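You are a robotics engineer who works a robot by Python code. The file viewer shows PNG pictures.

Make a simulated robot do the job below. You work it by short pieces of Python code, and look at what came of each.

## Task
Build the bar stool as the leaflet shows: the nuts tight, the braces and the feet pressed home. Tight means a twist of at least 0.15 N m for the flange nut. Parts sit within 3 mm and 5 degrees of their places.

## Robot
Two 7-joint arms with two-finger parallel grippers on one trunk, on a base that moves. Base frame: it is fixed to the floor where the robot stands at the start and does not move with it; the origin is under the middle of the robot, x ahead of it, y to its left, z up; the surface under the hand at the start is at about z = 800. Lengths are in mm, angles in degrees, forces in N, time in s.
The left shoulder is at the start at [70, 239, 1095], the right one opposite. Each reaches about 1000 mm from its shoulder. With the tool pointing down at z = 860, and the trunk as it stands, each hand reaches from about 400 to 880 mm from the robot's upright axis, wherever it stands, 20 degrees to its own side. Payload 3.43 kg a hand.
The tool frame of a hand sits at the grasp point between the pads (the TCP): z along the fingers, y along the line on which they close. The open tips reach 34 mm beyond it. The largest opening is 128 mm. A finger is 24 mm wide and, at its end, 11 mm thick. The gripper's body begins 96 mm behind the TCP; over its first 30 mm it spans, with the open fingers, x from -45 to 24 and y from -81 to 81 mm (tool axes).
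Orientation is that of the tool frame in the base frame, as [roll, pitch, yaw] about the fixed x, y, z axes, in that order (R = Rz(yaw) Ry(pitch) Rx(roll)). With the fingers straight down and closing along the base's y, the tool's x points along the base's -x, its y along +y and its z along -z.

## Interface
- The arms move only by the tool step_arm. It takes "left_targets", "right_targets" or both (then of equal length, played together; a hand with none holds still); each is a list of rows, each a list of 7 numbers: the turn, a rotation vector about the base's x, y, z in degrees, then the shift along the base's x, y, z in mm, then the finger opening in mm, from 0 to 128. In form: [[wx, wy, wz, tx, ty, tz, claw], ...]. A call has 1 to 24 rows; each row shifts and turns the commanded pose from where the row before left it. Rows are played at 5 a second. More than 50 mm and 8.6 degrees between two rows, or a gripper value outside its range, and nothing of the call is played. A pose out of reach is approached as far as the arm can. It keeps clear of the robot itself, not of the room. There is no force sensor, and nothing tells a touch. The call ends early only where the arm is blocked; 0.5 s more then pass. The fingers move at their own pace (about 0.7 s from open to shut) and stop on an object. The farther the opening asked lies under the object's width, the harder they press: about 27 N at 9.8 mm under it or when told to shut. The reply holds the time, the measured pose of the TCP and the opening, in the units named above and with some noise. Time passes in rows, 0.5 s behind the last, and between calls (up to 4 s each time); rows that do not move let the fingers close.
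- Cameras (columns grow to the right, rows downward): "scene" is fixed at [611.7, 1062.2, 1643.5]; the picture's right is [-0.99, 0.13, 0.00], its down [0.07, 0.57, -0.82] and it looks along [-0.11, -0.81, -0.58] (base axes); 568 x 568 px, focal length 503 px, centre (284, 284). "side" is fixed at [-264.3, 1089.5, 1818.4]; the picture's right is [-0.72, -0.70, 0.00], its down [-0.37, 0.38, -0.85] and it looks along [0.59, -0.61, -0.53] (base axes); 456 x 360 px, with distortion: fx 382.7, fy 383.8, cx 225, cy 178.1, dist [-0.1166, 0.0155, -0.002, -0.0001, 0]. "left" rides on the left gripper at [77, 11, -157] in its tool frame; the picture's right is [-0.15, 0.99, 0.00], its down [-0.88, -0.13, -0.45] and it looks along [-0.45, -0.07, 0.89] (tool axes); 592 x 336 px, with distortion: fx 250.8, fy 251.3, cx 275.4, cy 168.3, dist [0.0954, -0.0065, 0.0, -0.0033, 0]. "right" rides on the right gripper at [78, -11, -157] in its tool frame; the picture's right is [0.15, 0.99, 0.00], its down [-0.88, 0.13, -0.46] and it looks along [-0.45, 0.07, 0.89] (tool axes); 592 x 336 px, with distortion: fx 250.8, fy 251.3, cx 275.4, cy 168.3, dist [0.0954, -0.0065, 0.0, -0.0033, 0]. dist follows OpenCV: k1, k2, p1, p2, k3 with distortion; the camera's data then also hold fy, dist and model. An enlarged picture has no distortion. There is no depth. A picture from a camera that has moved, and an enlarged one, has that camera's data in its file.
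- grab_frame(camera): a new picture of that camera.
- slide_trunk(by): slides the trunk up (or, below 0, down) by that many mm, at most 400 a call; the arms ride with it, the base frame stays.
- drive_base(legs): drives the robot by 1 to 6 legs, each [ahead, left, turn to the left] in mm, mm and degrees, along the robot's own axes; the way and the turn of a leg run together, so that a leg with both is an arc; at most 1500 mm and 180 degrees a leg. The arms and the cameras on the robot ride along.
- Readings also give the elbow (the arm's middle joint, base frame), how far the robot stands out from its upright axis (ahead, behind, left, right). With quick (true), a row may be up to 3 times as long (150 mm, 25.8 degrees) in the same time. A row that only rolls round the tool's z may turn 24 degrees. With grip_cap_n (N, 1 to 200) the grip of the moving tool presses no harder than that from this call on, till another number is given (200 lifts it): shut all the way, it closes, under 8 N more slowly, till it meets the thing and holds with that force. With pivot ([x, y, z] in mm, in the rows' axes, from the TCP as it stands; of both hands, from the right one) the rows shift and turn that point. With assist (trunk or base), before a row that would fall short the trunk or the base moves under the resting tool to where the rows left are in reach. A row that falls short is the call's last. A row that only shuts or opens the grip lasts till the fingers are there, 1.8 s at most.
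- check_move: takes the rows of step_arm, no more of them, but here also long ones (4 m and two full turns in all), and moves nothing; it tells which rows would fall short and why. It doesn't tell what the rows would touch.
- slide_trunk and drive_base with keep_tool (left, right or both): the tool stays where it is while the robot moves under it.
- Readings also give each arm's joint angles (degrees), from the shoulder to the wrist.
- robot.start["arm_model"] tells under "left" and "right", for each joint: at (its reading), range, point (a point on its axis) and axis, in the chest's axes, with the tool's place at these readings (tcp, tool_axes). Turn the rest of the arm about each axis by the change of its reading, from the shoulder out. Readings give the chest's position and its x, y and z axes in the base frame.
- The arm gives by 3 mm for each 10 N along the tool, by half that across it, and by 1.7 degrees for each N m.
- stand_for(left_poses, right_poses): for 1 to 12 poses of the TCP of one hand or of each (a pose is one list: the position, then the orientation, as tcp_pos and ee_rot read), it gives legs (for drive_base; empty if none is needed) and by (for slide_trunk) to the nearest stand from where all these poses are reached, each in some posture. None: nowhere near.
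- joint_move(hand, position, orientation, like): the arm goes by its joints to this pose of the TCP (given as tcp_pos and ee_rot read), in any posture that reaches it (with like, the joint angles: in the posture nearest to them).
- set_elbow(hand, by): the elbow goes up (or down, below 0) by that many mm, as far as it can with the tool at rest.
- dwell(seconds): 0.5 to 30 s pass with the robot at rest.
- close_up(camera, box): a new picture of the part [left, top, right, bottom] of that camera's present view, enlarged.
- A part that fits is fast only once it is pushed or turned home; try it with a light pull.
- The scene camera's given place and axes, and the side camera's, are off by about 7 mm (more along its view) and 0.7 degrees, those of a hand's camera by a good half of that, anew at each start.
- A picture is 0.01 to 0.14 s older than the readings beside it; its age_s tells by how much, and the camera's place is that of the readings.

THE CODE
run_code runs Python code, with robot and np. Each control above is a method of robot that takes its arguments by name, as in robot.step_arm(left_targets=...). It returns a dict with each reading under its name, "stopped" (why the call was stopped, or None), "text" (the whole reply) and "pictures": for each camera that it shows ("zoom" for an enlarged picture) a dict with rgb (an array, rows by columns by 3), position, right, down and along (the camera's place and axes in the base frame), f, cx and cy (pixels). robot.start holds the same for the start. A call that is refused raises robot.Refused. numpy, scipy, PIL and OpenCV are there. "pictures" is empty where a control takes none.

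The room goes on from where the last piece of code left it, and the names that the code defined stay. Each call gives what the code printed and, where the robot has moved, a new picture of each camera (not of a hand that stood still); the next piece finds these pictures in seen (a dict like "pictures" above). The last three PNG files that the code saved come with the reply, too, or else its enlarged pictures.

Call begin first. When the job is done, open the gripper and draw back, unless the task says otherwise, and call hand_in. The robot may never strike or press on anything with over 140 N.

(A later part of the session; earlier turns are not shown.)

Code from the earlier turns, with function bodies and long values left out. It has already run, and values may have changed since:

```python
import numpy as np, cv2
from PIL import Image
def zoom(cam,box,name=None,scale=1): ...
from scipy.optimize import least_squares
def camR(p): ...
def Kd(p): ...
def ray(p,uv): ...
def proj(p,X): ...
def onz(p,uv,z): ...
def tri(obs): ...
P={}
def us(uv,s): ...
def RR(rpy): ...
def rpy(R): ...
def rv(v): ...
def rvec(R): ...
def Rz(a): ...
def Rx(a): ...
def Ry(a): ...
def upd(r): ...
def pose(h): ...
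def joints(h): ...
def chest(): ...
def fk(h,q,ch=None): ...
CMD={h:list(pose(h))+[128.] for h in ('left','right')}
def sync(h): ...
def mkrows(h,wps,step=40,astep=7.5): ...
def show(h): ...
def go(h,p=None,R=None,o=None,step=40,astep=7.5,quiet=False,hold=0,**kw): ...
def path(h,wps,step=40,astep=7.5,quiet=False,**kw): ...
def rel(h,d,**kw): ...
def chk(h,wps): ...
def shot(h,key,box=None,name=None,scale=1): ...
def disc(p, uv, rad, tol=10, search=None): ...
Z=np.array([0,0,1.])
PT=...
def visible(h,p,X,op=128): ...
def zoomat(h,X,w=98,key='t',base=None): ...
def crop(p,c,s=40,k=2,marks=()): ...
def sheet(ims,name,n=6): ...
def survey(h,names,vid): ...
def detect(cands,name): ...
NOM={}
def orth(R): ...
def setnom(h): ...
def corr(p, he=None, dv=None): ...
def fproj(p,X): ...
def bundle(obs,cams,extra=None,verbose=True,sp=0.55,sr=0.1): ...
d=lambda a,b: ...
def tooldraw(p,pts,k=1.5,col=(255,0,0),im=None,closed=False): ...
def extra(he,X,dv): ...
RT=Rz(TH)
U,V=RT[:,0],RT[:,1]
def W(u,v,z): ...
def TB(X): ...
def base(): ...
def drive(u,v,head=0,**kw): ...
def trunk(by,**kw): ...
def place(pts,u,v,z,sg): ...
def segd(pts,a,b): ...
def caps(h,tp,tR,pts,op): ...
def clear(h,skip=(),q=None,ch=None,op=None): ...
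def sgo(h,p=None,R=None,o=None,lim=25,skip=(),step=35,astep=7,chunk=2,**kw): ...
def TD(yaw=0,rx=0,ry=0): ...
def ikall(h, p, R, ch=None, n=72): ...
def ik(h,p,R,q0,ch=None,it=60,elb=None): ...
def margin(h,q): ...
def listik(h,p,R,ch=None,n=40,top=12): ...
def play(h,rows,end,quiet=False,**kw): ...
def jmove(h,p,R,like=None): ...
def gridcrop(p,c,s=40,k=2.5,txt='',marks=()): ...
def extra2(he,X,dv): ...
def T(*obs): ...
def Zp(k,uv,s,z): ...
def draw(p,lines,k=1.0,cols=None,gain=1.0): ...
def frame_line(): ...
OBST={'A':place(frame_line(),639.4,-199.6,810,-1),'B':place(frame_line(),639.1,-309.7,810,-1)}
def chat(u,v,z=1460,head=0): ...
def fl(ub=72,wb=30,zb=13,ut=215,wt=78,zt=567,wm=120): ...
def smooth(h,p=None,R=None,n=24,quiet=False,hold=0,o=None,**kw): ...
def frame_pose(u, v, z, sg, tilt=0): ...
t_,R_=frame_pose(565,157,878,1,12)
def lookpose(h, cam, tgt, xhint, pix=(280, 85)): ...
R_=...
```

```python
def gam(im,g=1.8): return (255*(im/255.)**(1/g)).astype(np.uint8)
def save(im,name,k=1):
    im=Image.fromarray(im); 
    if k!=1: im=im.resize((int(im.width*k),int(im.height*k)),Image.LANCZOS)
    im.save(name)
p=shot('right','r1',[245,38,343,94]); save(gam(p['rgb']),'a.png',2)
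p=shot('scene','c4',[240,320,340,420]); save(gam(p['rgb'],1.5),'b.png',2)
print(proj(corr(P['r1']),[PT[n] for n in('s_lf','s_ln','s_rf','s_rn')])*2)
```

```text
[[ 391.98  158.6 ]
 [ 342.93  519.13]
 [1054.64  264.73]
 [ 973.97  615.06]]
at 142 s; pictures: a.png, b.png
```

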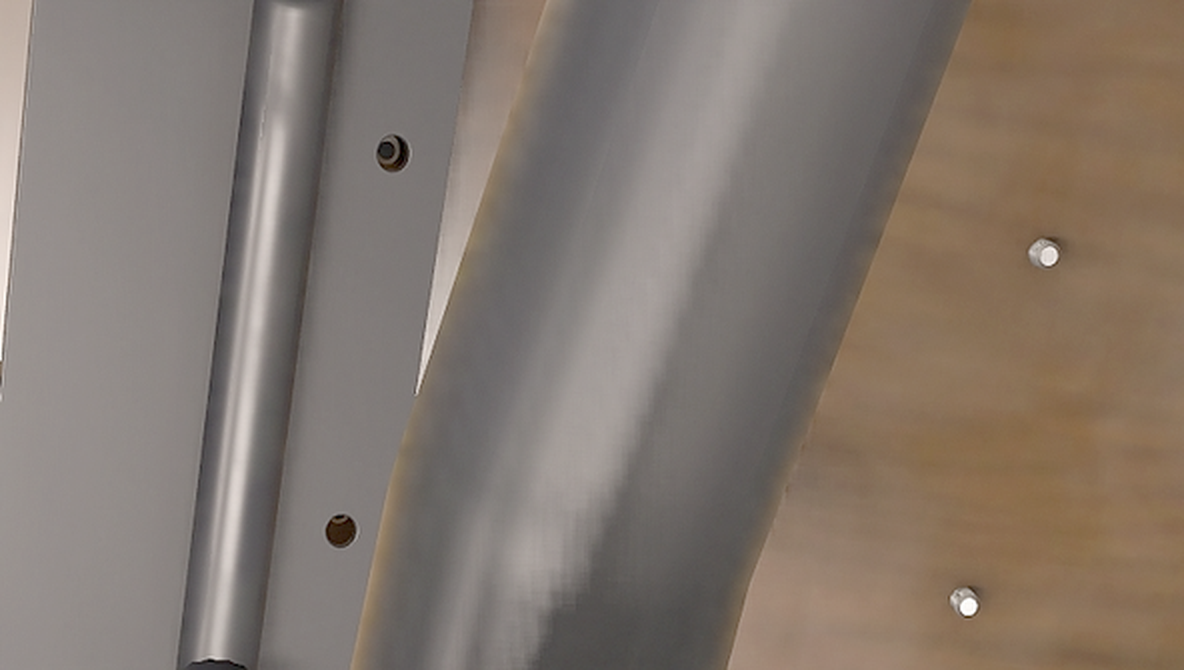

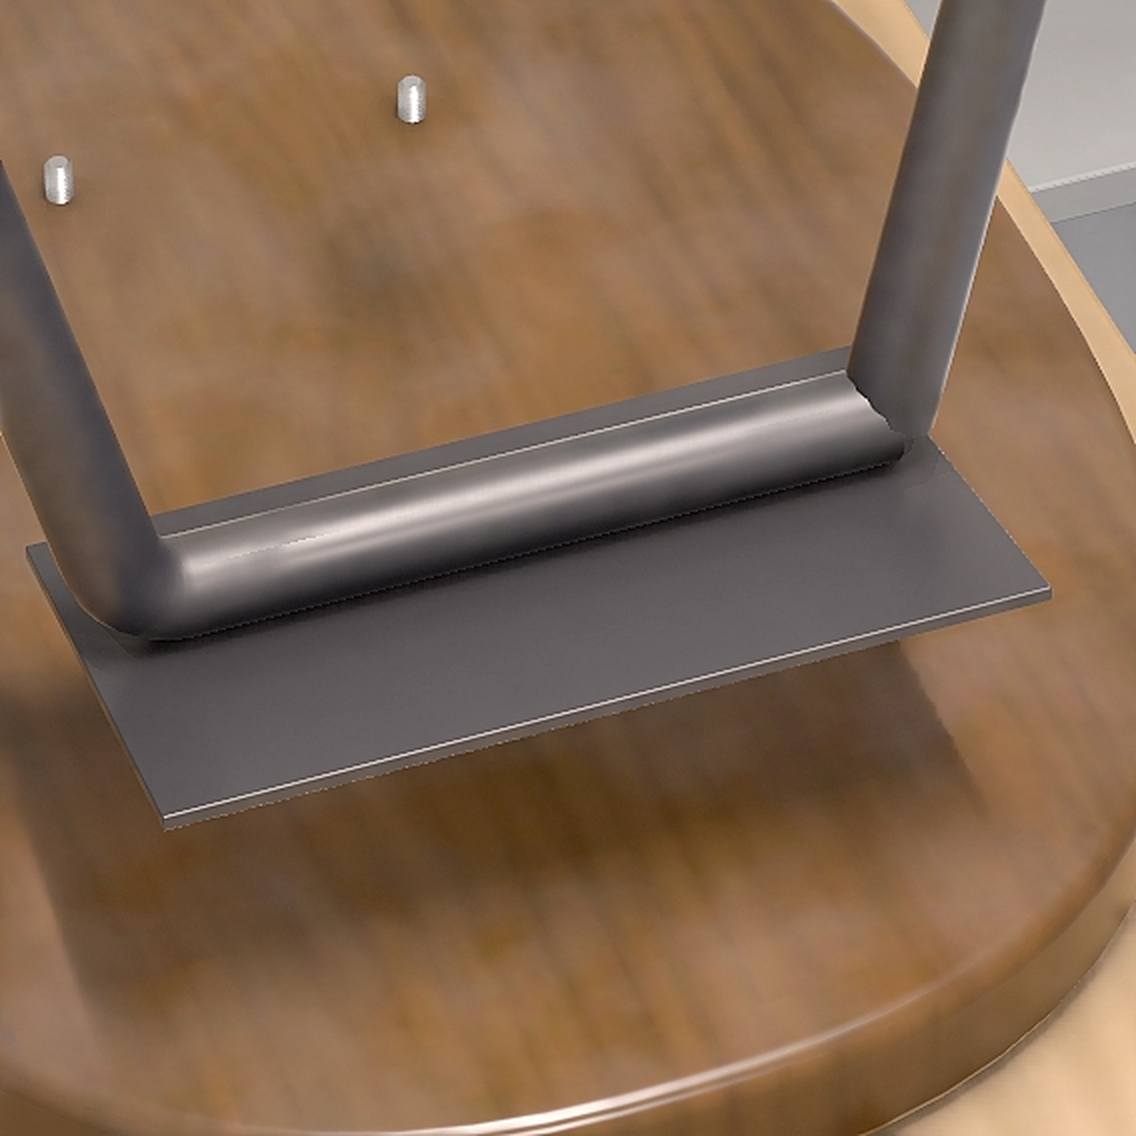

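```python
def fixcam(p,pairs,sp=1.0,sr=0.12,spx=0.4,verbose=False):
    def f(x): 
        q=corr(p,dv=x); return np.r_[np.concatenate([(fproj(q,X)-uv)/spx for X,uv in pairs]),x[:3]/sp,x[3:]/sr]
    s=least_squares(f,np.zeros(6))
    if verbose: print('fixcam',s.x,'res',np.abs(s.fun[:-6]).max()*spx)
    return corr(p,dv=s.x)
def fitframe(obs,u,v,z,sg,tilt,grip=None):
    def ps(x): return W(*x[:3]),RT@Rz(x[5])@Ry(x[4])@(Rz(0) if sg>0 else Rz(180))@Rx(x[3])
    def f(x):
        t,R=ps(x); r=[(fproj(q,t+R@np.array(X,float))-uv)/0.6 for q,X,uv in obs]
        if grip is not None: r.append((t+R@np.array([0,126,565.])-grip)/np.array([2,2,3]))
        return np.concatenate(r)
    s=least_squares(f,[u,v,z,tilt,0,0]); print('frame u,v,z,tilt,pitch,yaw',s.x,'res',np.round(s.fun,1)); return ps(s.x)
q=fixcam(P['r1'],[(PT['s_rf'],us((1049,256),2)),(PT['s_rn'],us((968,606),2)),(PT['s_lf'],us((386,150),2))],verbose=True)
c4=corr(P['c4'])
t_,R_=fitframe([(q,(40,0,3),us((393,153),2)),(q,(-40,0,3),us((341,531),2)),(c4,(85,82,3),us((163,819),2)),(c4,(-85,82,3),us((1050,587),2)),(c4,(85,-12,3),us((26,547),2))],565,157,878,1,12,q['tp'])
print(TB(q['tp']),R_.T@(q['tp']-t_))
print('seat z',[Zp('c4',(412,116),2,z) for z in (828,830,832)],Zp('c4',(411,81),2,840.7))
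```

```text
fixcam [-0.43 -0.66  0.64 -0.13  0.08 -0.02] res 0.27613997676206736
frame u,v,z,tilt,pitch,yaw [566.62 156.88 875.43  12.56  -0.01  -0.31] res [ 1.1 -0.6  0.2 -1.  -0.2 -0.4  3.   0.4 -0.8 -0.   1.3  0.2 -1. ]
[ 563.86  157.23 1457.39] [ -2.71 126.89 567.96]
seat z [array([523.63,  -1.47, 828.  ]), array([524.39,   0.72, 830.  ]), array([525.14,   2.92, 832.  ])] [524.83   1.4  840.7 ]
at 142 s; pictures: none, as the robot has not moved
```

```python
def circfit(p,c0,r0,sign=1,span=3.0,n=48,chan=None,it=2):
    # edge circle: sign=+1 dark inside
    g=cv2.GaussianBlur(p['rgb'].astype(np.float32),(0,0),0.7); g=g[:,:,2] if chan is None else g[:,:,chan]
    from scipy.ndimage import map_coordinates
    c=np.array(c0,float); r_=r0
    for _ in range(it):
        a=np.linspace(0,2*np.pi,n,endpoint=False); rs=np.arange(r_-span,r_+span+.01,0.25)
        v=map_coordinates(g,[c[1]+np.outer(np.sin(a),rs),c[0]+np.outer(np.cos(a),rs)],order=1)
        k=np.argmax(sign*np.gradient(v,axis=1),1); e=np.c_[c[0]+np.cos(a)*rs[k],c[1]+np.sin(a)*rs[k]]
        s=least_squares(lambda x:np.linalg.norm(e-x[:2],axis=1)-x[2],[*c,r_],loss='cauchy',f_scale=0.4); c,r_=s.x[:2],s.x[2]; span=1.5
    return c,r_
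def findhole(p,uv,rad,search=14):
    g=p['rgb'][:,:,2].astype(np.float32); k=int(rad+4); yy,xx=np.mgrid[-k:k+1,-k:k+1]; rr=np.hypot(xx,yy)
    a=((rr>rad+0.5)&(rr<rad+3)).astype(np.float32); b=((rr<rad-0.3)&(rr>rad-2.2)).astype(np.float32)
    sc=cv2.filter2D(g,-1,a/a.sum()-b/b.sum()); u0,v0=int(uv[0]),int(uv[1])
    w=sc[v0-search:v0+search+1,u0-search:u0+search+1]; iy,ix=np.unravel_index(np.argmax(w),w.shape)
    return circfit(p,(ix+u0-search,iy+v0-search),rad,1,2)
def topview(box,refs,studs,zh,name='a.png'):
    p=shot('right','r1',box); q=corr(p); pairs=[]; marks=[]
    for n in refs:
        uv=proj(q,PT[n])[0]; c,r_=disc(p,uv,4.2,tol=14,search=12); pairs.append((PT[n],c)); marks.append((c,4.5,(255,0,0)))
    q=fixcam(p,pairs,verbose=True); out=[]
    for n in studs:
        X=PT[n].copy(); X[2]=zh; uv=proj(q,X)[0]; c,r_=findhole(p,uv,8.3); e=TB(onz(q,c,zh)-X); out.append(e[:2])
        print(n,'hole-stud',e[:2],'r px',round(r_,2)); marks+=[(c,r_,(0,255,0)),(proj(q,PT[n])[0],0.4,(255,0,0))]
    pp=dict(p); pp['rgb']=gam(p['rgb'])
    sheet([crop(pp,proj(q,PT[n])[0],25,5,marks) for n in studs+refs],name)
    return np.array(out),q
smooth('right',CMD['right'][0]+W(-1.6,0.5,-28),Rz(0.3)@CMD['right'][1],n=14,hold=5)
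e,q=topview([245,38,343,94],['s_rf','s_rn'],['s_lf','s_ln'],850)
p=shot('scene','c4',[240,330,340,430]); save(gam(p['rgb'],1.5),'b.png',2)
```

```text
right pos [ 514.2  278.2 1428.9] err [-0.75  1.74  0.9 ] roterr [-0.1  -0.02  0.2 ] open 19.3 q [ 137.7   -2.4 -126.2   83.9  -34.    69.9   58.2] elb [ 388.1  -27.2 1755.9] chestz 1452.7
fixcam [-0.16  0.04  0.42 -0.01  0.03 -0.  ] res 0.28613408145020003
s_lf hole-stud [-5.38 -1.11] r px 8.99
s_ln hole-stud [-3.71 -2.33] r px 8.19
at 146 s; pictures: scene, right, side, a.png, b.png
```

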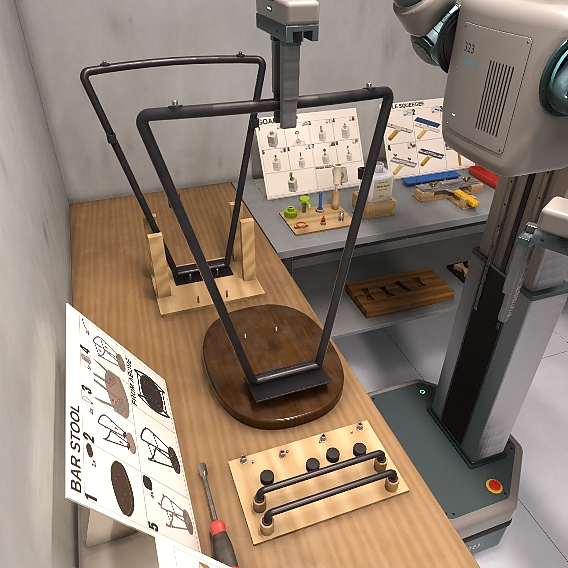

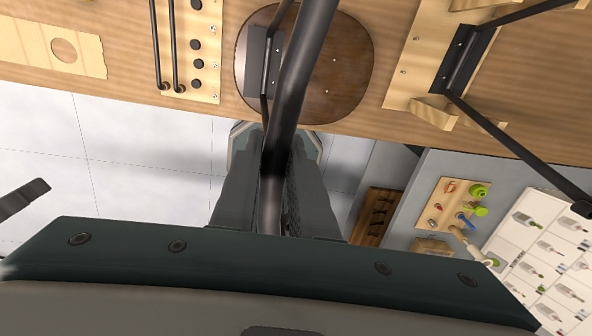

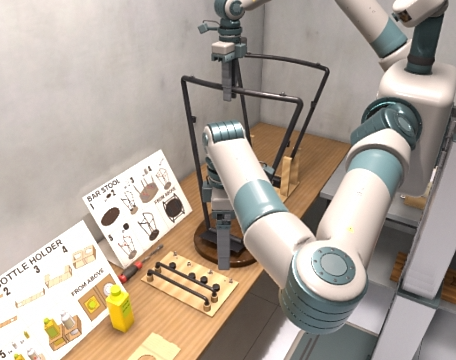

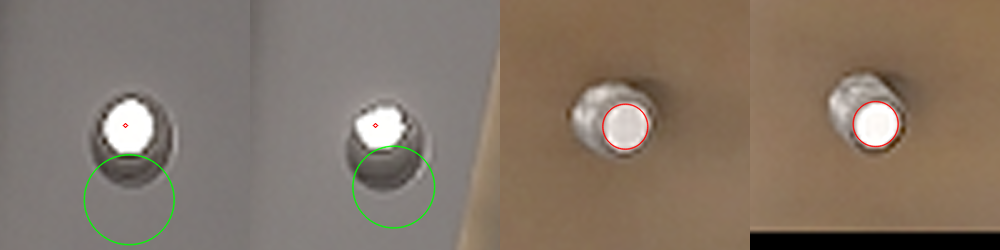

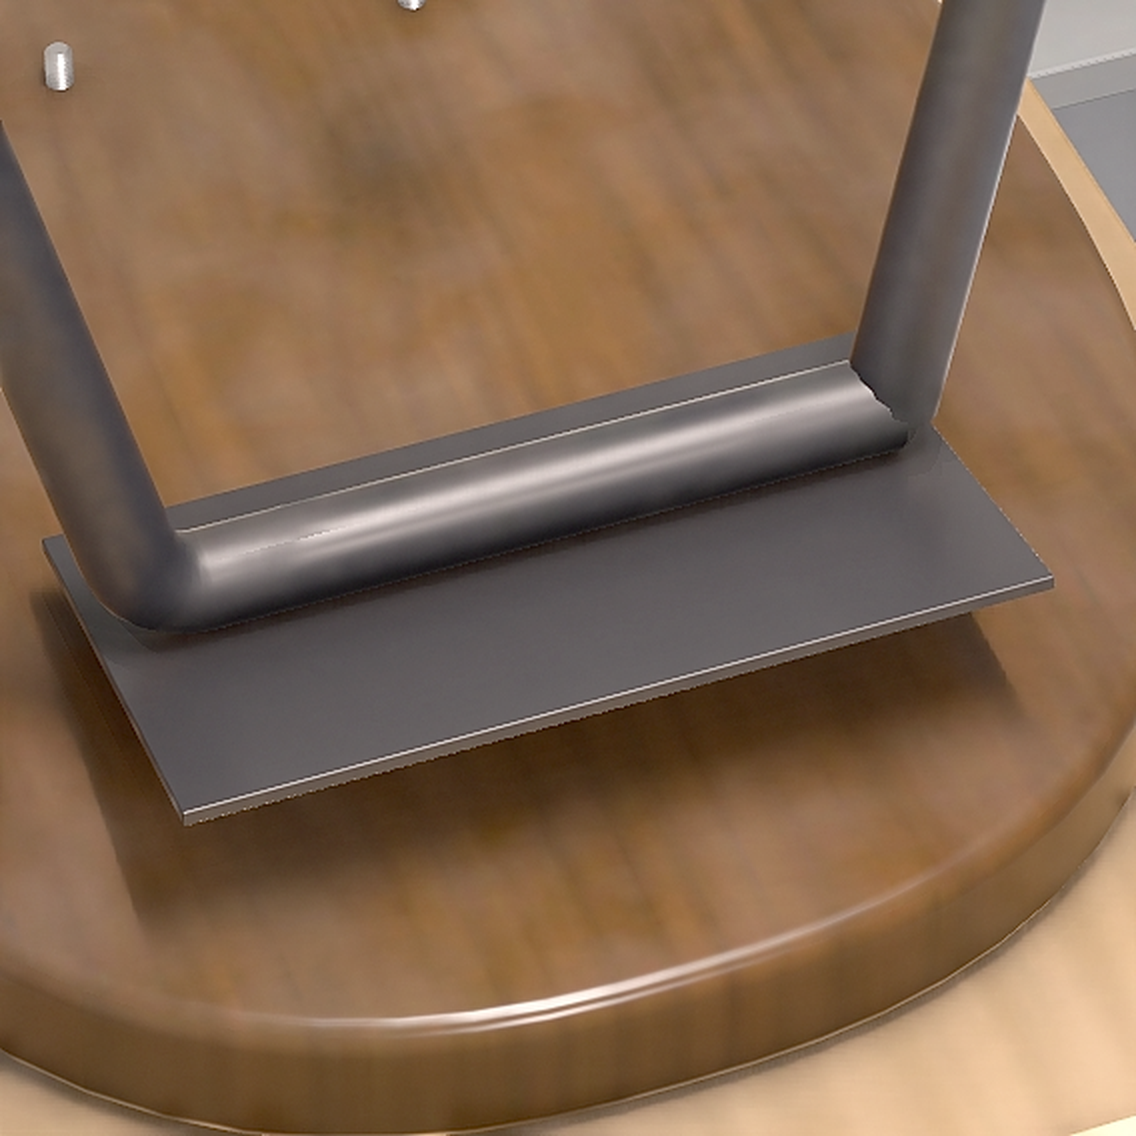

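```python
def topcrop(box,refs,studs):
    p=shot('right','r1',box); q=corr(p); pairs=[]
    for n in refs:
        uv=proj(q,PT[n])[0]; c,r_=disc(p,uv,4.2,tol=14,search=12); pairs.append((PT[n],c))
    q=fixcam(p,pairs); pp=dict(p); pp['rgb']=gam(p['rgb'])
    return [crop(pp,proj(q,PT[n])[0],25,5) for n in studs],q
ims=[]
smooth('right',CMD['right'][0]+W(0.8,0.8,-3),n=6,hold=6)
ims+=topcrop([245,38,343,94],['s_rf','s_rn'],['s_lf','s_ln'])[0]
smooth('right',CMD['right'][0]+W(0,0,-9),n=12,hold=4)
ims+=topcrop([245,38,343,94],['s_rf','s_rn'],['s_lf','s_ln'])[0]
sheet(ims,'a.png')
p=shot('scene','c4',[240,330,340,430]); save(gam(p['rgb'],1.5),'b.png',2)
```

```text
right pos [ 513.5  278.3 1426.8] err [-2.05  0.89  1.8 ] roterr [-0.1  -0.02  0.2 ] open 19.3 q [ 137.5   -2.5 -126.3   83.9  -34.1   69.7   58.2] elb [ 388.5  -29.3 1756.9] chestz 1452.7
right pos [ 511.4  280.4 1422.3] err [-4.15  2.99  6.3 ] roterr [-0.17 -0.14  0.1 ] open 19.3 q [ 137.2   -2.7 -126.4   84.   -34.4   69.3   58.4] elb [ 390.6  -24.6 1754.2] chestz 1454.5
at 152 s; pictures: scene, right, side, a.png, b.png
```

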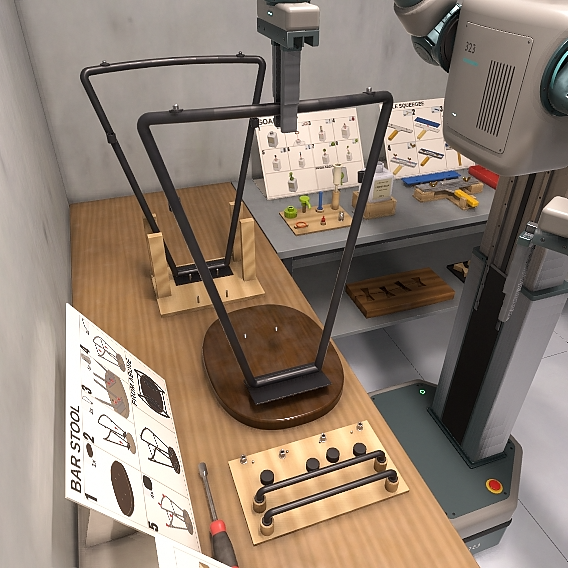

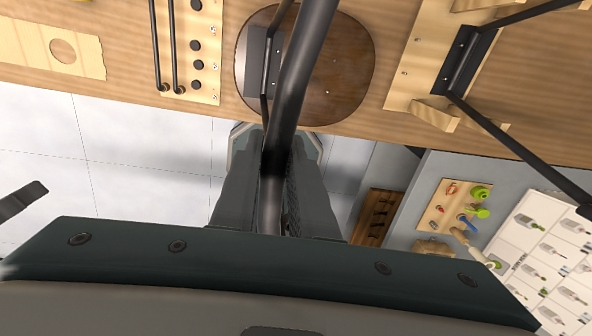

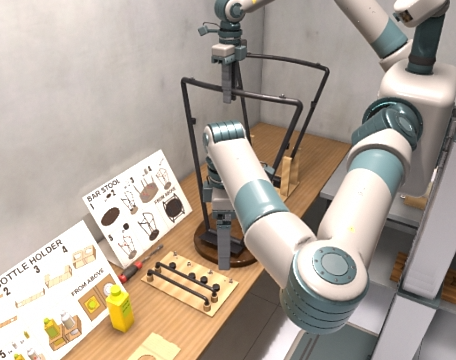

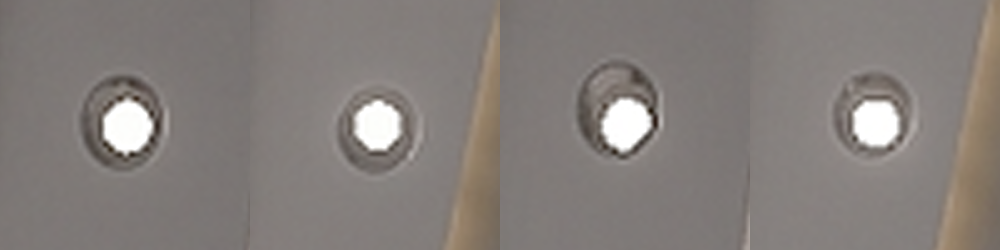

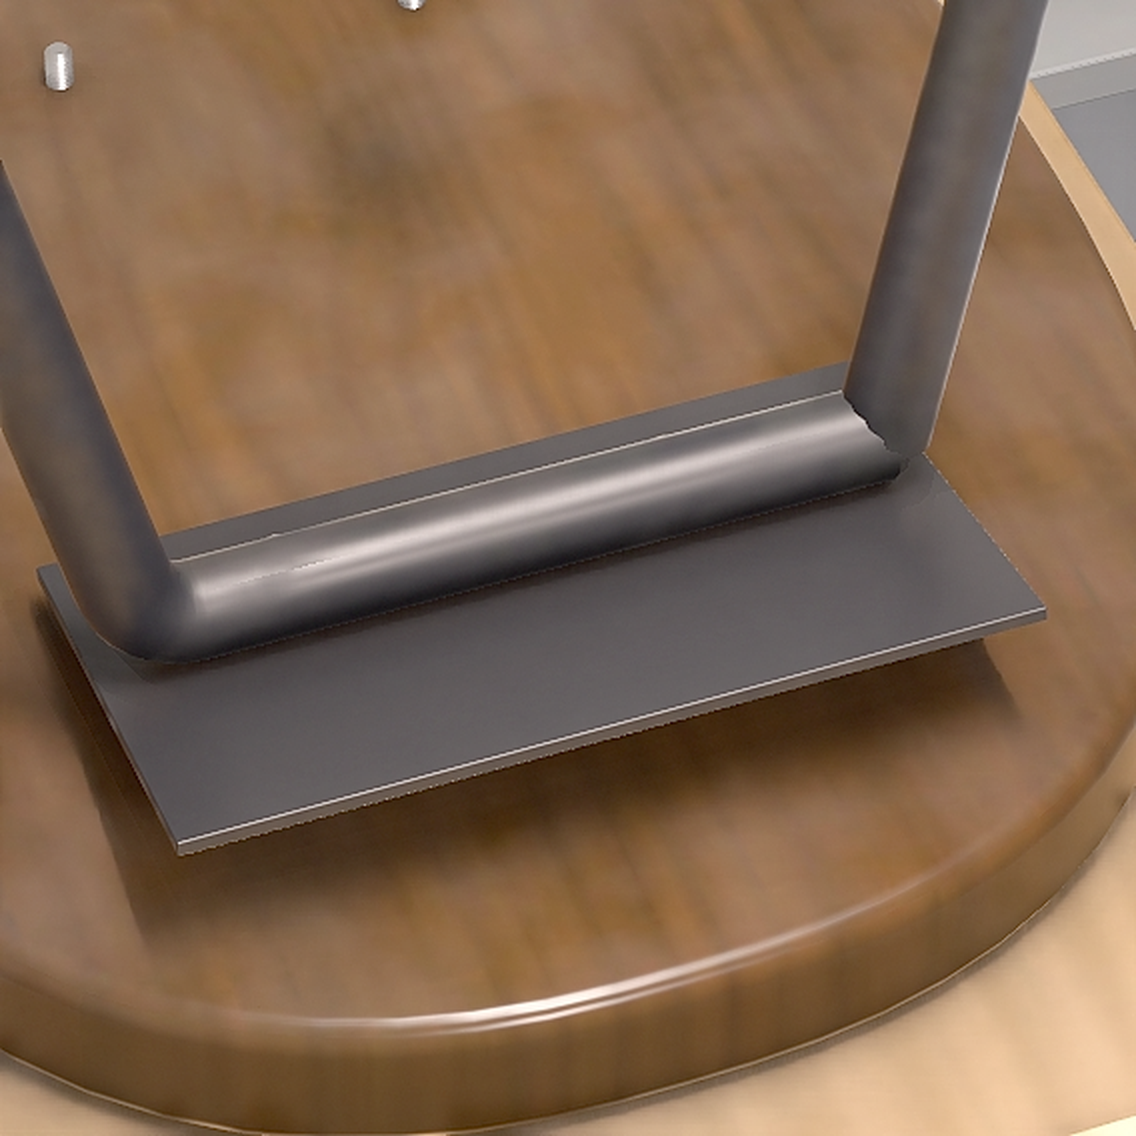

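```python
def findhole2(p,uv,rad=8.8,search=8,k=3):
    s=24; im=crop(p,uv,s,k).astype(np.float32).mean(2); g=np.minimum(im,np.median(im))
    n=int((rad+4)*k); yy,xx=np.mgrid[-n:n+1,-n:n+1]; rr=np.hypot(xx/0.93,yy/1.03)/k
    a=((rr>rad+0.3)&(rr<rad+2.3)).astype(np.float32); b=((rr<rad-0.1)&(rr>rad-1.6)).astype(np.float32)
    sc=cv2.filter2D(g,-1,a/a.sum()-b/b.sum()); c=s*k; m=search*k
    w=sc[c-m:c+m+1,c-m:c+m+1]; iy,ix=np.unravel_index(np.argmax(w),w.shape)
    return uv+(np.array([ix,iy])-m)/k
def topmeas(box,refs,studs,zh,search=8):
    p=shot('right','r1',box); q=corr(p); pairs=[]
    for n in refs:
        uv=proj(q,PT[n])[0]; c,r_=disc(p,uv,4.2,tol=14,search=12); pairs.append((PT[n],c))
    q=fixcam(p,pairs); pp=dict(p); pp['rgb']=gam(p['rgb']); ims=[]; E=[]
    for n in studs:
        X=PT[n].copy(); X[2]=zh; c=findhole2(p,proj(q,X)[0],search=search); E.append(TB(onz(q,c,zh)-X)[:2])
        ims.append(crop(pp,proj(q,PT[n])[0],20,4,[(c,8.8,(0,255,0))]))
    print('hole-stud',E[0],E[1],'tcp',TB(q['tp'])); return np.array(E),ims
smooth('right',CMD['right'][0]+W(-0.5,0,7),n=8,hold=4)
IM=[]
for i in range(4):
    e,ims=topmeas([245,38,343,94],['s_rf','s_rn'],['s_lf','s_ln'],846); IM+=ims; upd(robot.dwell(seconds=0.5))
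sheet(IM,'a.png',8)
```

```text
right pos [ 513.4  278.7 1424.6] err [-1.66  1.4   1.6 ] roterr [-0.12  0.07  0.2 ] open 19.3 q [ 137.4   -2.6 -126.2   84.   -34.3   69.5   58.5] elb [ 390.   -26.7 1756. ] chestz 1454.0
hole-stud [0.85 1.46] [1.19 0.95] tcp [ 562.42  158.22 1423.71]
hole-stud [0.93 1.77] [1.27 1.43] tcp [ 562.27  158.29 1423.58]
hole-stud [0.56 1.56] [1.15 1.26] tcp [ 562.16  158.24 1423.41]
hole-stud [0.19 1.35] [0.76 0.89] tcp [ 562.04  158.14 1423.08]
at 157 s; pictures: scene, side, a.png
```

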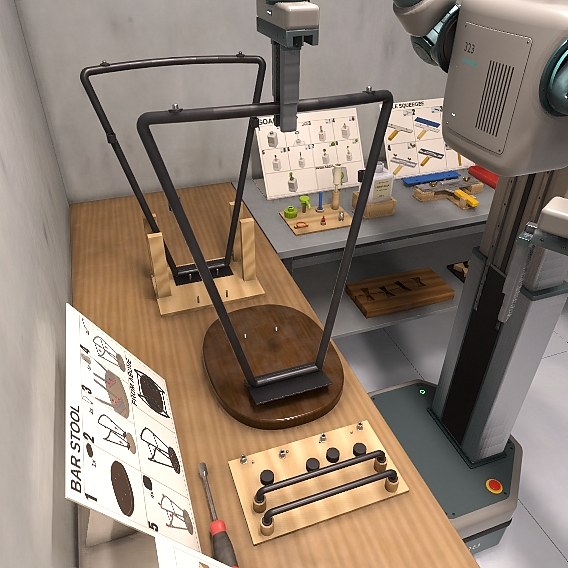

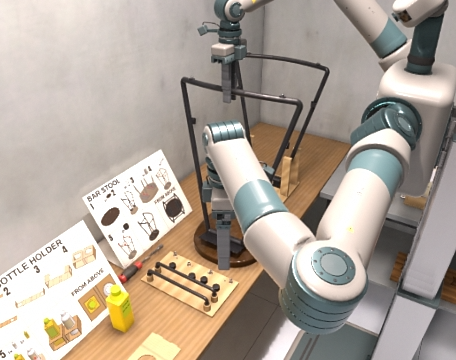

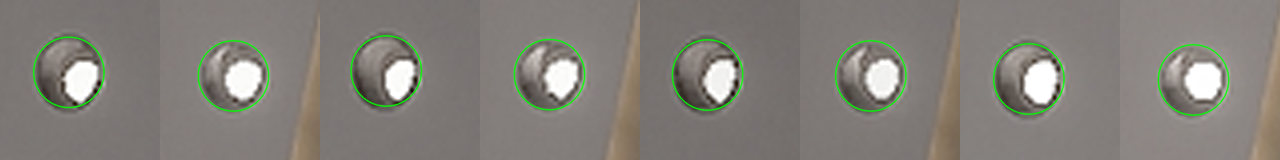

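```python
IM=[]; BX=[245,38,343,94]
for i in range(4):
    e,ims=topmeas(BX,['s_rf','s_rn'],['s_lf','s_ln'],846); m=e.mean(0)+[0,0.3]
    if np.abs(m).max()<0.45: break
    smooth('right',CMD['right'][0]+W(-0.8*m[0],-0.8*m[1],0),n=5,hold=6,quiet=True)
IM+=ims
for k,zh in enumerate((843,840,838)):
    smooth('right',CMD['right'][0]+W(0,0,-3),n=6,hold=2)
    e,ims=topmeas(BX,['s_rf','s_rn'],['s_lf','s_ln'],zh); IM+=ims
sheet(IM,'a.png',8)
p=shot('scene','c4',[240,330,340,430]); save(gam(p['rgb'],1.5),'b.png',2)
```

```text
hole-stud [0.24 1.07] [0.78 0.74] tcp [ 562.08  158.1  1423.41]
hole-stud [0.06 0.45] [ 0.61 -0.06] tcp [ 562.55  157.34 1423.6 ]
hole-stud [-0.65 -0.1 ] [-0.08 -0.48] tcp [ 561.88  157.7  1423.4 ]
right pos [ 513.6  277.2 1421.7] err [-1.11  1.37  1.7 ] roterr [-0.12  0.07  0.2 ] open 19.3 q [ 137.3   -2.4 -126.4   84.7  -34.5   69.    58.6] elb [ 388.6  -28.4 1755. ] chestz 1454.0
hole-stud [-0.35 -0.35] [ 0.14 -0.91] tcp [ 562.08  156.88 1420.98]
right pos [ 512.6  278.  1418.1] err [-2.11  2.17  1.1 ] roterr [-0.12  0.07  0.2 ] open 19.3 q [ 137.2   -2.5 -126.4   84.9  -34.6   68.6   58.8] elb [ 392.2  -29.3 1751.8] chestz 1454.0
hole-stud [-0.63 -0.25] [ 0.07 -0.45] tcp [ 561.71  158.36 1417.69]
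right pos [ 512.4  278.5 1416.7] err [-2.31  2.67  2.7 ] roterr [-0.12  0.07  0.2 ] open 19.3 q [ 136.9   -2.5 -126.5   85.   -34.8   68.4   58.9] elb [ 392.7  -28.7 1753.7] chestz 1454.1
hole-stud [-0.61 -0.39] [-0.03 -0.78] tcp [ 561.63  158.02 1414.94]
at 166 s; pictures: scene, right, side, a.png, b.png
```

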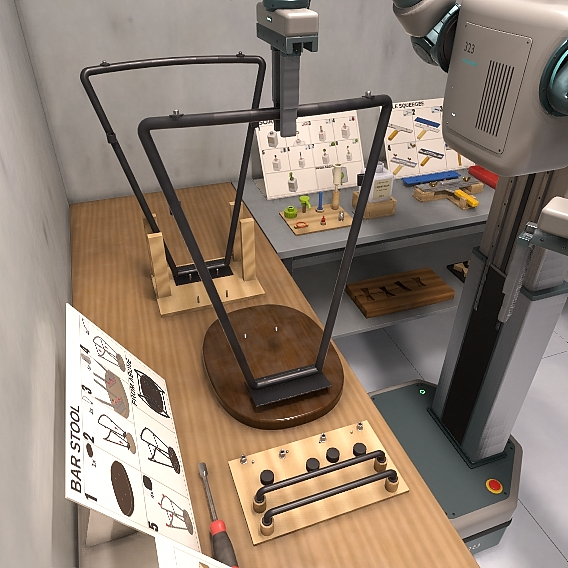

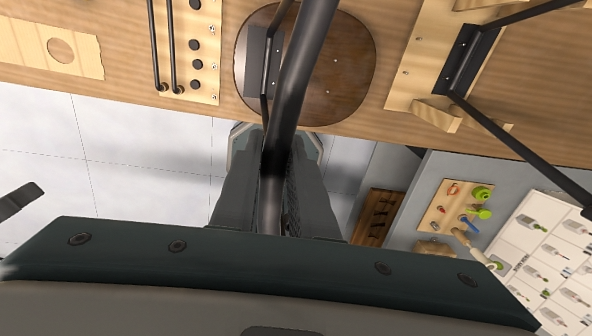

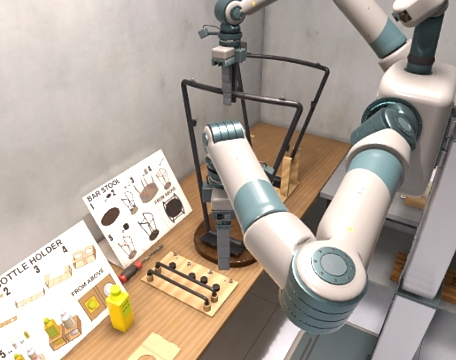

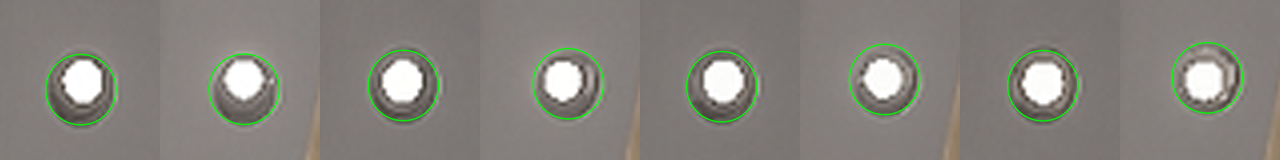

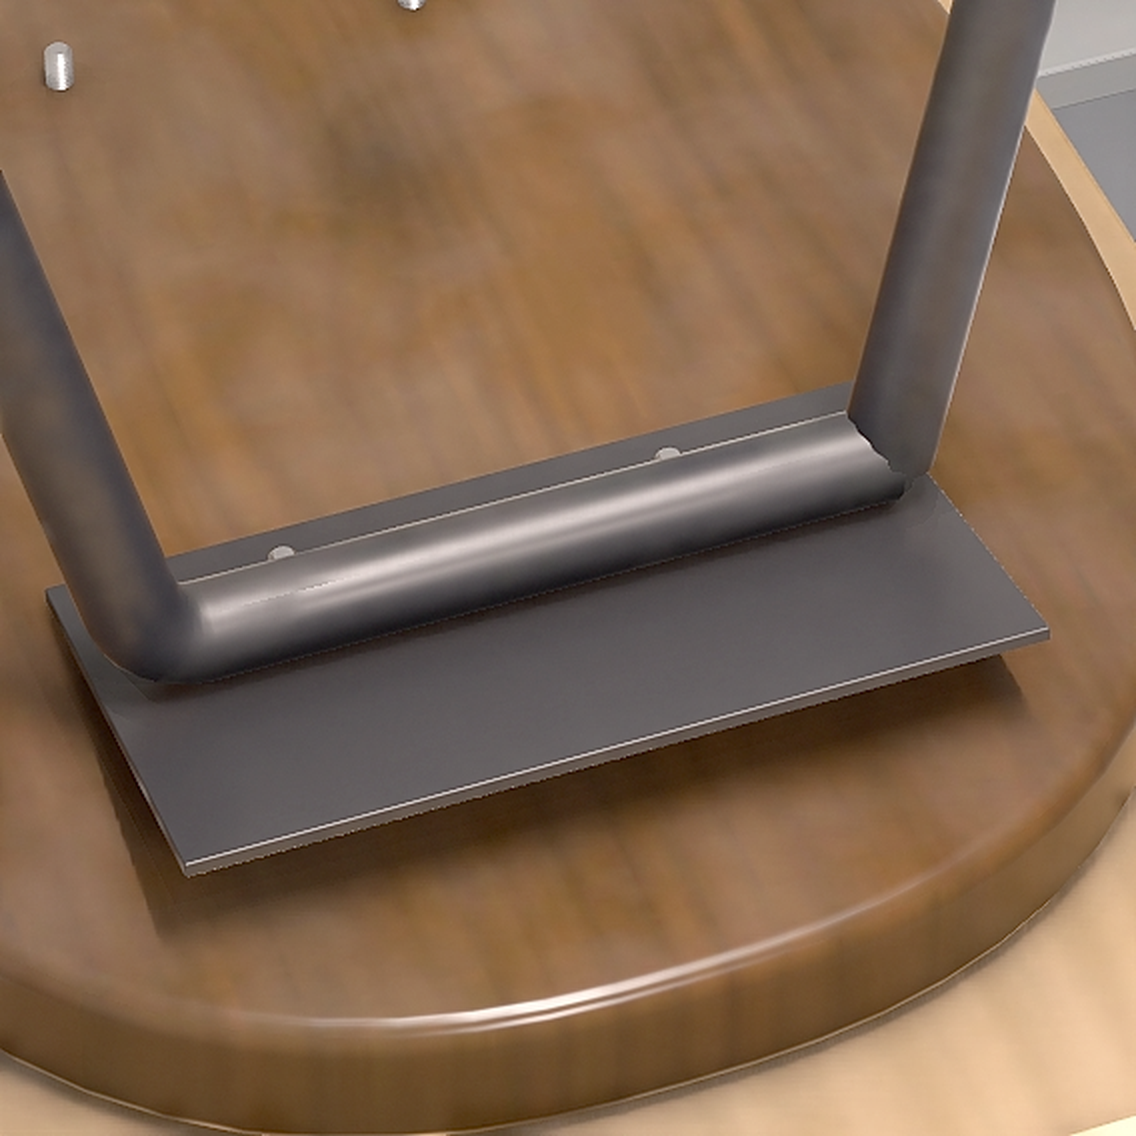

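```python
def arcpt(th,gw=126.5,gz=568): 
    a=np.radians(th); return np.array([gw*np.cos(a)-gz*np.sin(a),gw*np.sin(a)+gz*np.cos(a)+12*np.sin(a)])
def swing(th0,th1,sg,n,dz=0,du=0):
    p0=CMD['right'][0].copy(); s_=(1-np.cos(np.linspace(0,np.pi,n+1)))/2
    wps=[]
    for k in s_[1:]:
        d_=arcpt(th0+(th1-th0)*k)-arcpt(th0); wps.append((p0+W(du*k,sg*d_[0],d_[1]+dz*min(1,3*k)),None,None))
    path('right',wps)
swing(12.56,6,1,20,dz=-1,du=1)
p=shot('scene','c4',[240,330,340,430]); save(gam(p['rgb'],1.5),'a.png',1.3)
swing(6,0.3,1,22,du=1); go('right',hold=3)
p=shot('scene','c5',[240,330,340,430]); save(gam(p['rgb'],1.5),'b.png',2)
```

```text
right pos [ 499.1  343.4 1411.4] err [-1.85  2.52  3.56] roterr [-0.39 -0.09  0.2 ] open 19.3 q [ 132.9   -9.5 -122.4   75.4  -36.1   72.5   62. ] elb [ 392.3   24.3 1728.8] chestz 1455.6
right pos [ 484.7  399.1 1400.5] err [-4.58  2.33  3.31] roterr [-0.39 -0.09  0.2 ] open 19.3 q [ 128.3  -16.  -118.7   65.7  -38.9   76.6   64.2] elb [ 389.6   75.3 1693.5] chestz 1455.5
right pos [ 484.6  399.2 1400.5] err [-4.68  2.43  3.31] roterr [-0.29 -0.07  0.2 ] open 19.3 q [ 128.3  -16.  -118.7   65.7  -38.9   76.6   64.3] elb [ 389.6   75.3 1693.5] chestz 1455.5
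at 176 s; pictures: scene, right, side, a.png, b.png
```

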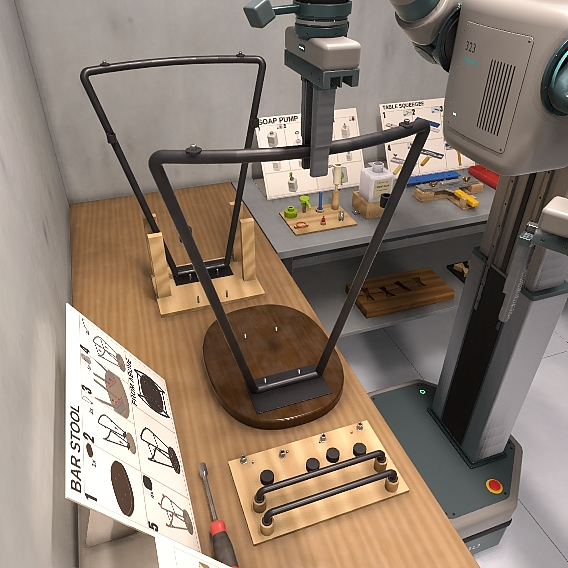

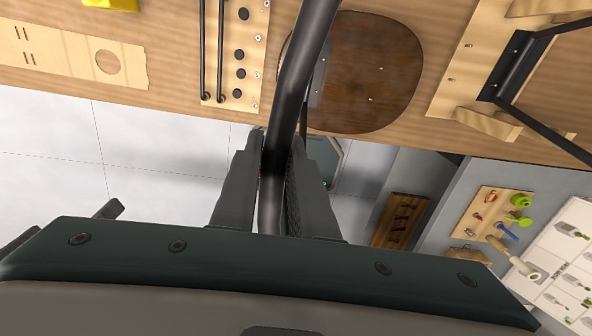

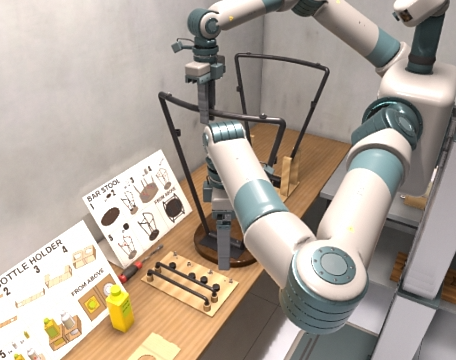

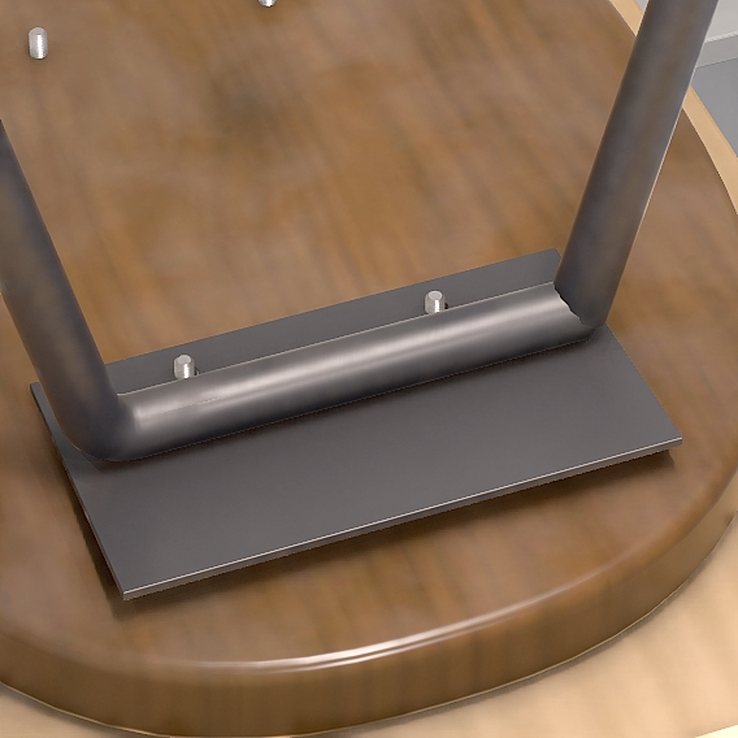

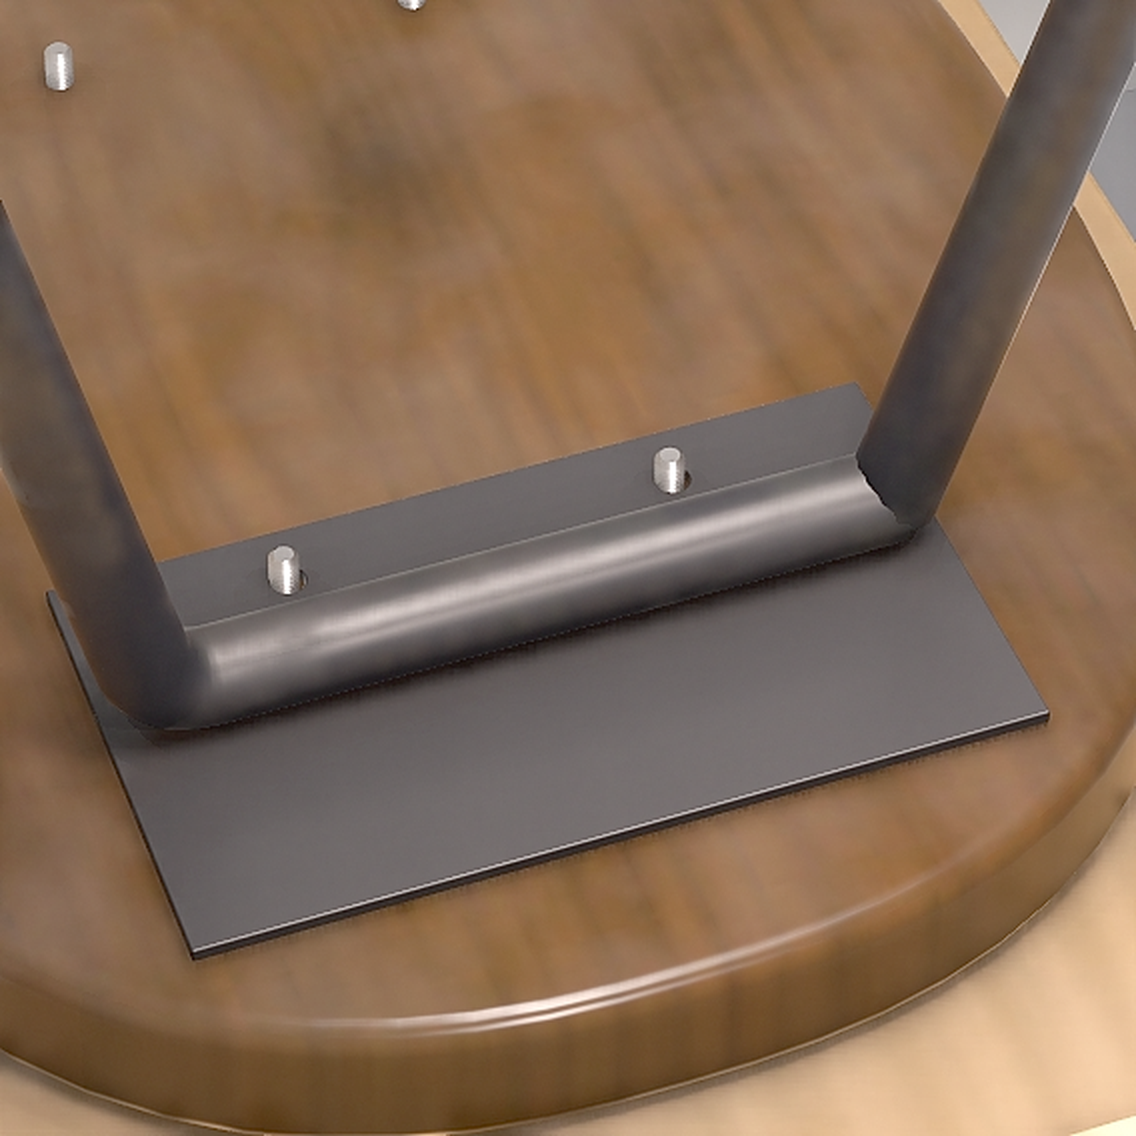

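```python
go('right',o=24,hold=4); go('right',o=44,hold=8)
p=shot('right','t',[200,100,360,190]); save(p['rgb'],'a.png',1.5)
p=shot('scene','c5',[240,330,340,430]); save(gam(p['rgb'],1.5),'b.png',1.3)
```

```text
right pos [ 486.9  398.7 1398.3] err [-2.38  1.93  1.11] roterr [-0.07 -0.12  0.1 ] open 24.3 q [ 128.2  -15.6 -118.7   66.4  -39.    75.8   64.4] elb [ 392.2   72.5 1694.8] chestz 1455.5
right pos [ 487.3  398.2 1398.1] err [-1.98  1.43  0.91] roterr [-0.19 -0.05  0.1 ] open 44.4 q [ 128.1  -15.7 -118.8   66.2  -39.    75.9   64.4] elb [ 392.8   71.6 1694.4] chestz 1455.5
at 180 s; pictures: scene, right, side, a.png, b.png
```

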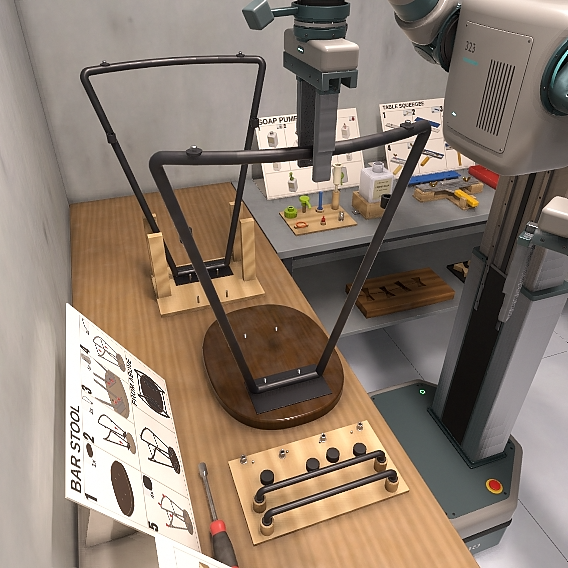

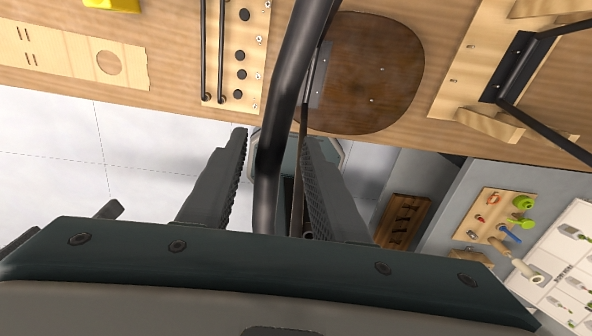

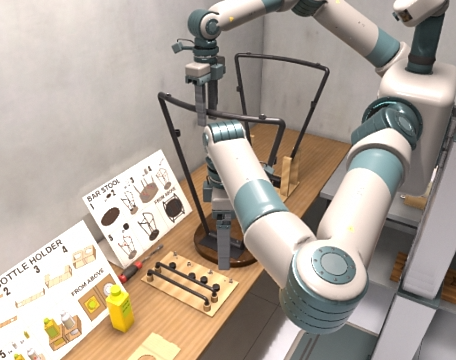

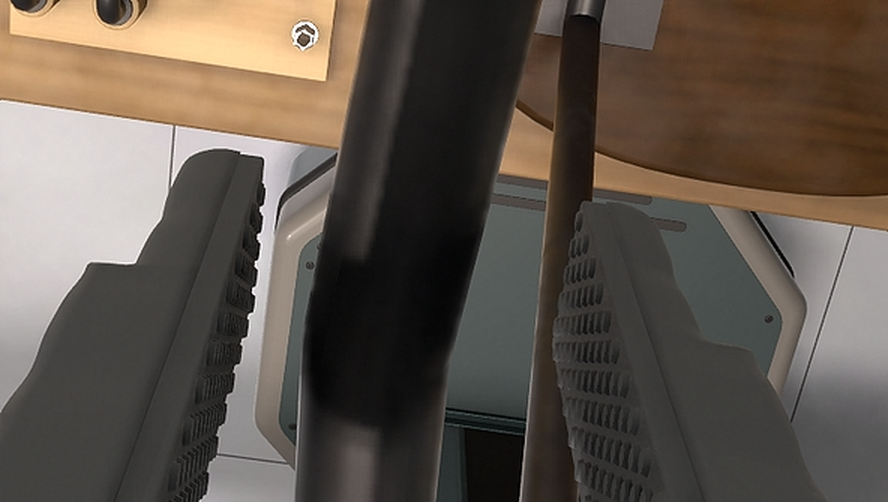

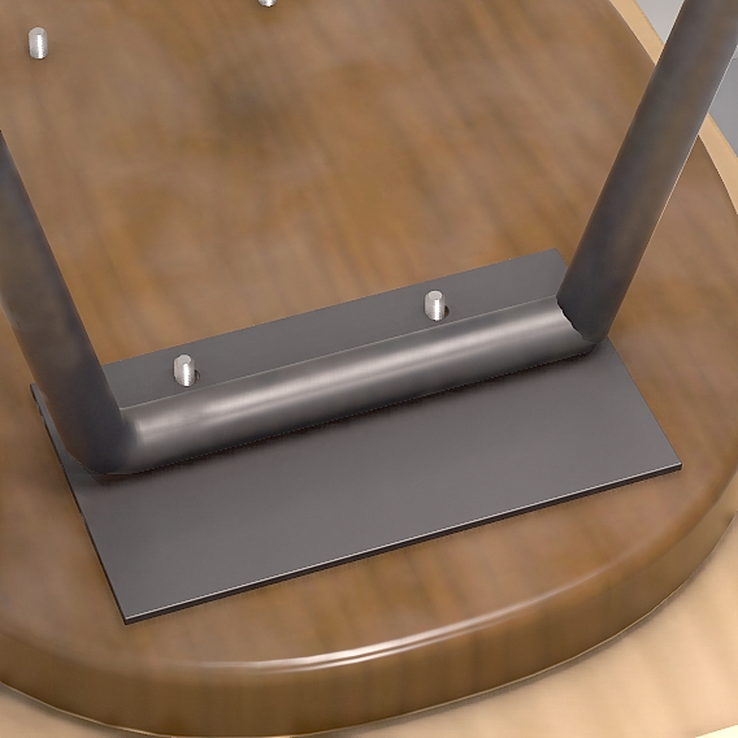

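```python
def frame_line():
    leg=np.linspace([72,30,13],[215,78,567],24); t=np.linspace(-1,1,25)
    top=np.c_[215*t,125-47*t**2,np.full(25,567.)]
    return np.vstack([leg,leg*[-1,1,1],top,np.linspace([-72,30,13],[72,30,13],8),[[180,41,424],[-180,41,424],[162,96,578],[-162,96,578]]])
OBST['A']=place(frame_line(),565,157.4,830.5,1); OBST['B']=place(frame_line(),639,-308.5,810,-1)
go('right',o=60,hold=2); rel('right',[0,0,75],step=15)
sgo('right',W(580,60,1475),TD(-90),chunk=4)
sgo('right',W(600,-150,1470),TD(0),chunk=4)
chk('right',[(W(639,-435,1460),None,None),(W(639,-435,1376),None,None)])
```

```text
right pos [ 487.2  398.2 1398.1] err [-2.08  1.43  0.91] roterr [-0.29 -0.07  0.2 ] open 60.4 q [ 128.1  -15.7 -118.8   66.1  -39.    76.1   64.3] elb [ 392.8   71.6 1694.4] chestz 1455.5
right pos [ 488.3  398.9 1473.5] err [-0.98  2.13  1.31] roterr [-0.19 -0.05  0.2 ] open 60.4 q [ 131.3  -16.2 -115.5   57.6  -37.    85.7   61.2] elb [ 376.9   75.1 1711. ] chestz 1455.5
right pos [ 549.3  190.6 1474.8] err [-2.99  3.59 -0.2 ] roterr [-0.1  -0.02  0.1 ] open 60.4 q [ 125.3   14.9 -102.5   86.3  -56.1   90.1  -22.8] elb [ 456.1 -141.4 1691.1] chestz 1454.1
   table [ 577.88   64.17 1474.8 ] min clear (40, 'f2', 'A') now [(196, 'f1', 'A'), (200, 'f2', 'A')]
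right pos [ 617.1  -10.8 1472. ] err [-1.22  2.54  2.  ] roterr [-0.12  0.08  0.3 ] open 60.4 q [ 116.7   38.2  -91.5   91.8  -68.3  104.1 -124.5] elb [ 465.5 -303.4 1613. ] chestz 1455.7
   table [ 599.37 -147.25 1472.  ] min clear (155, 'upper', 'B') now [(155, 'upper', 'B'), (172, 'fore', 'B')]
every row is in reach
at 194 s; pictures: scene, right, side
```

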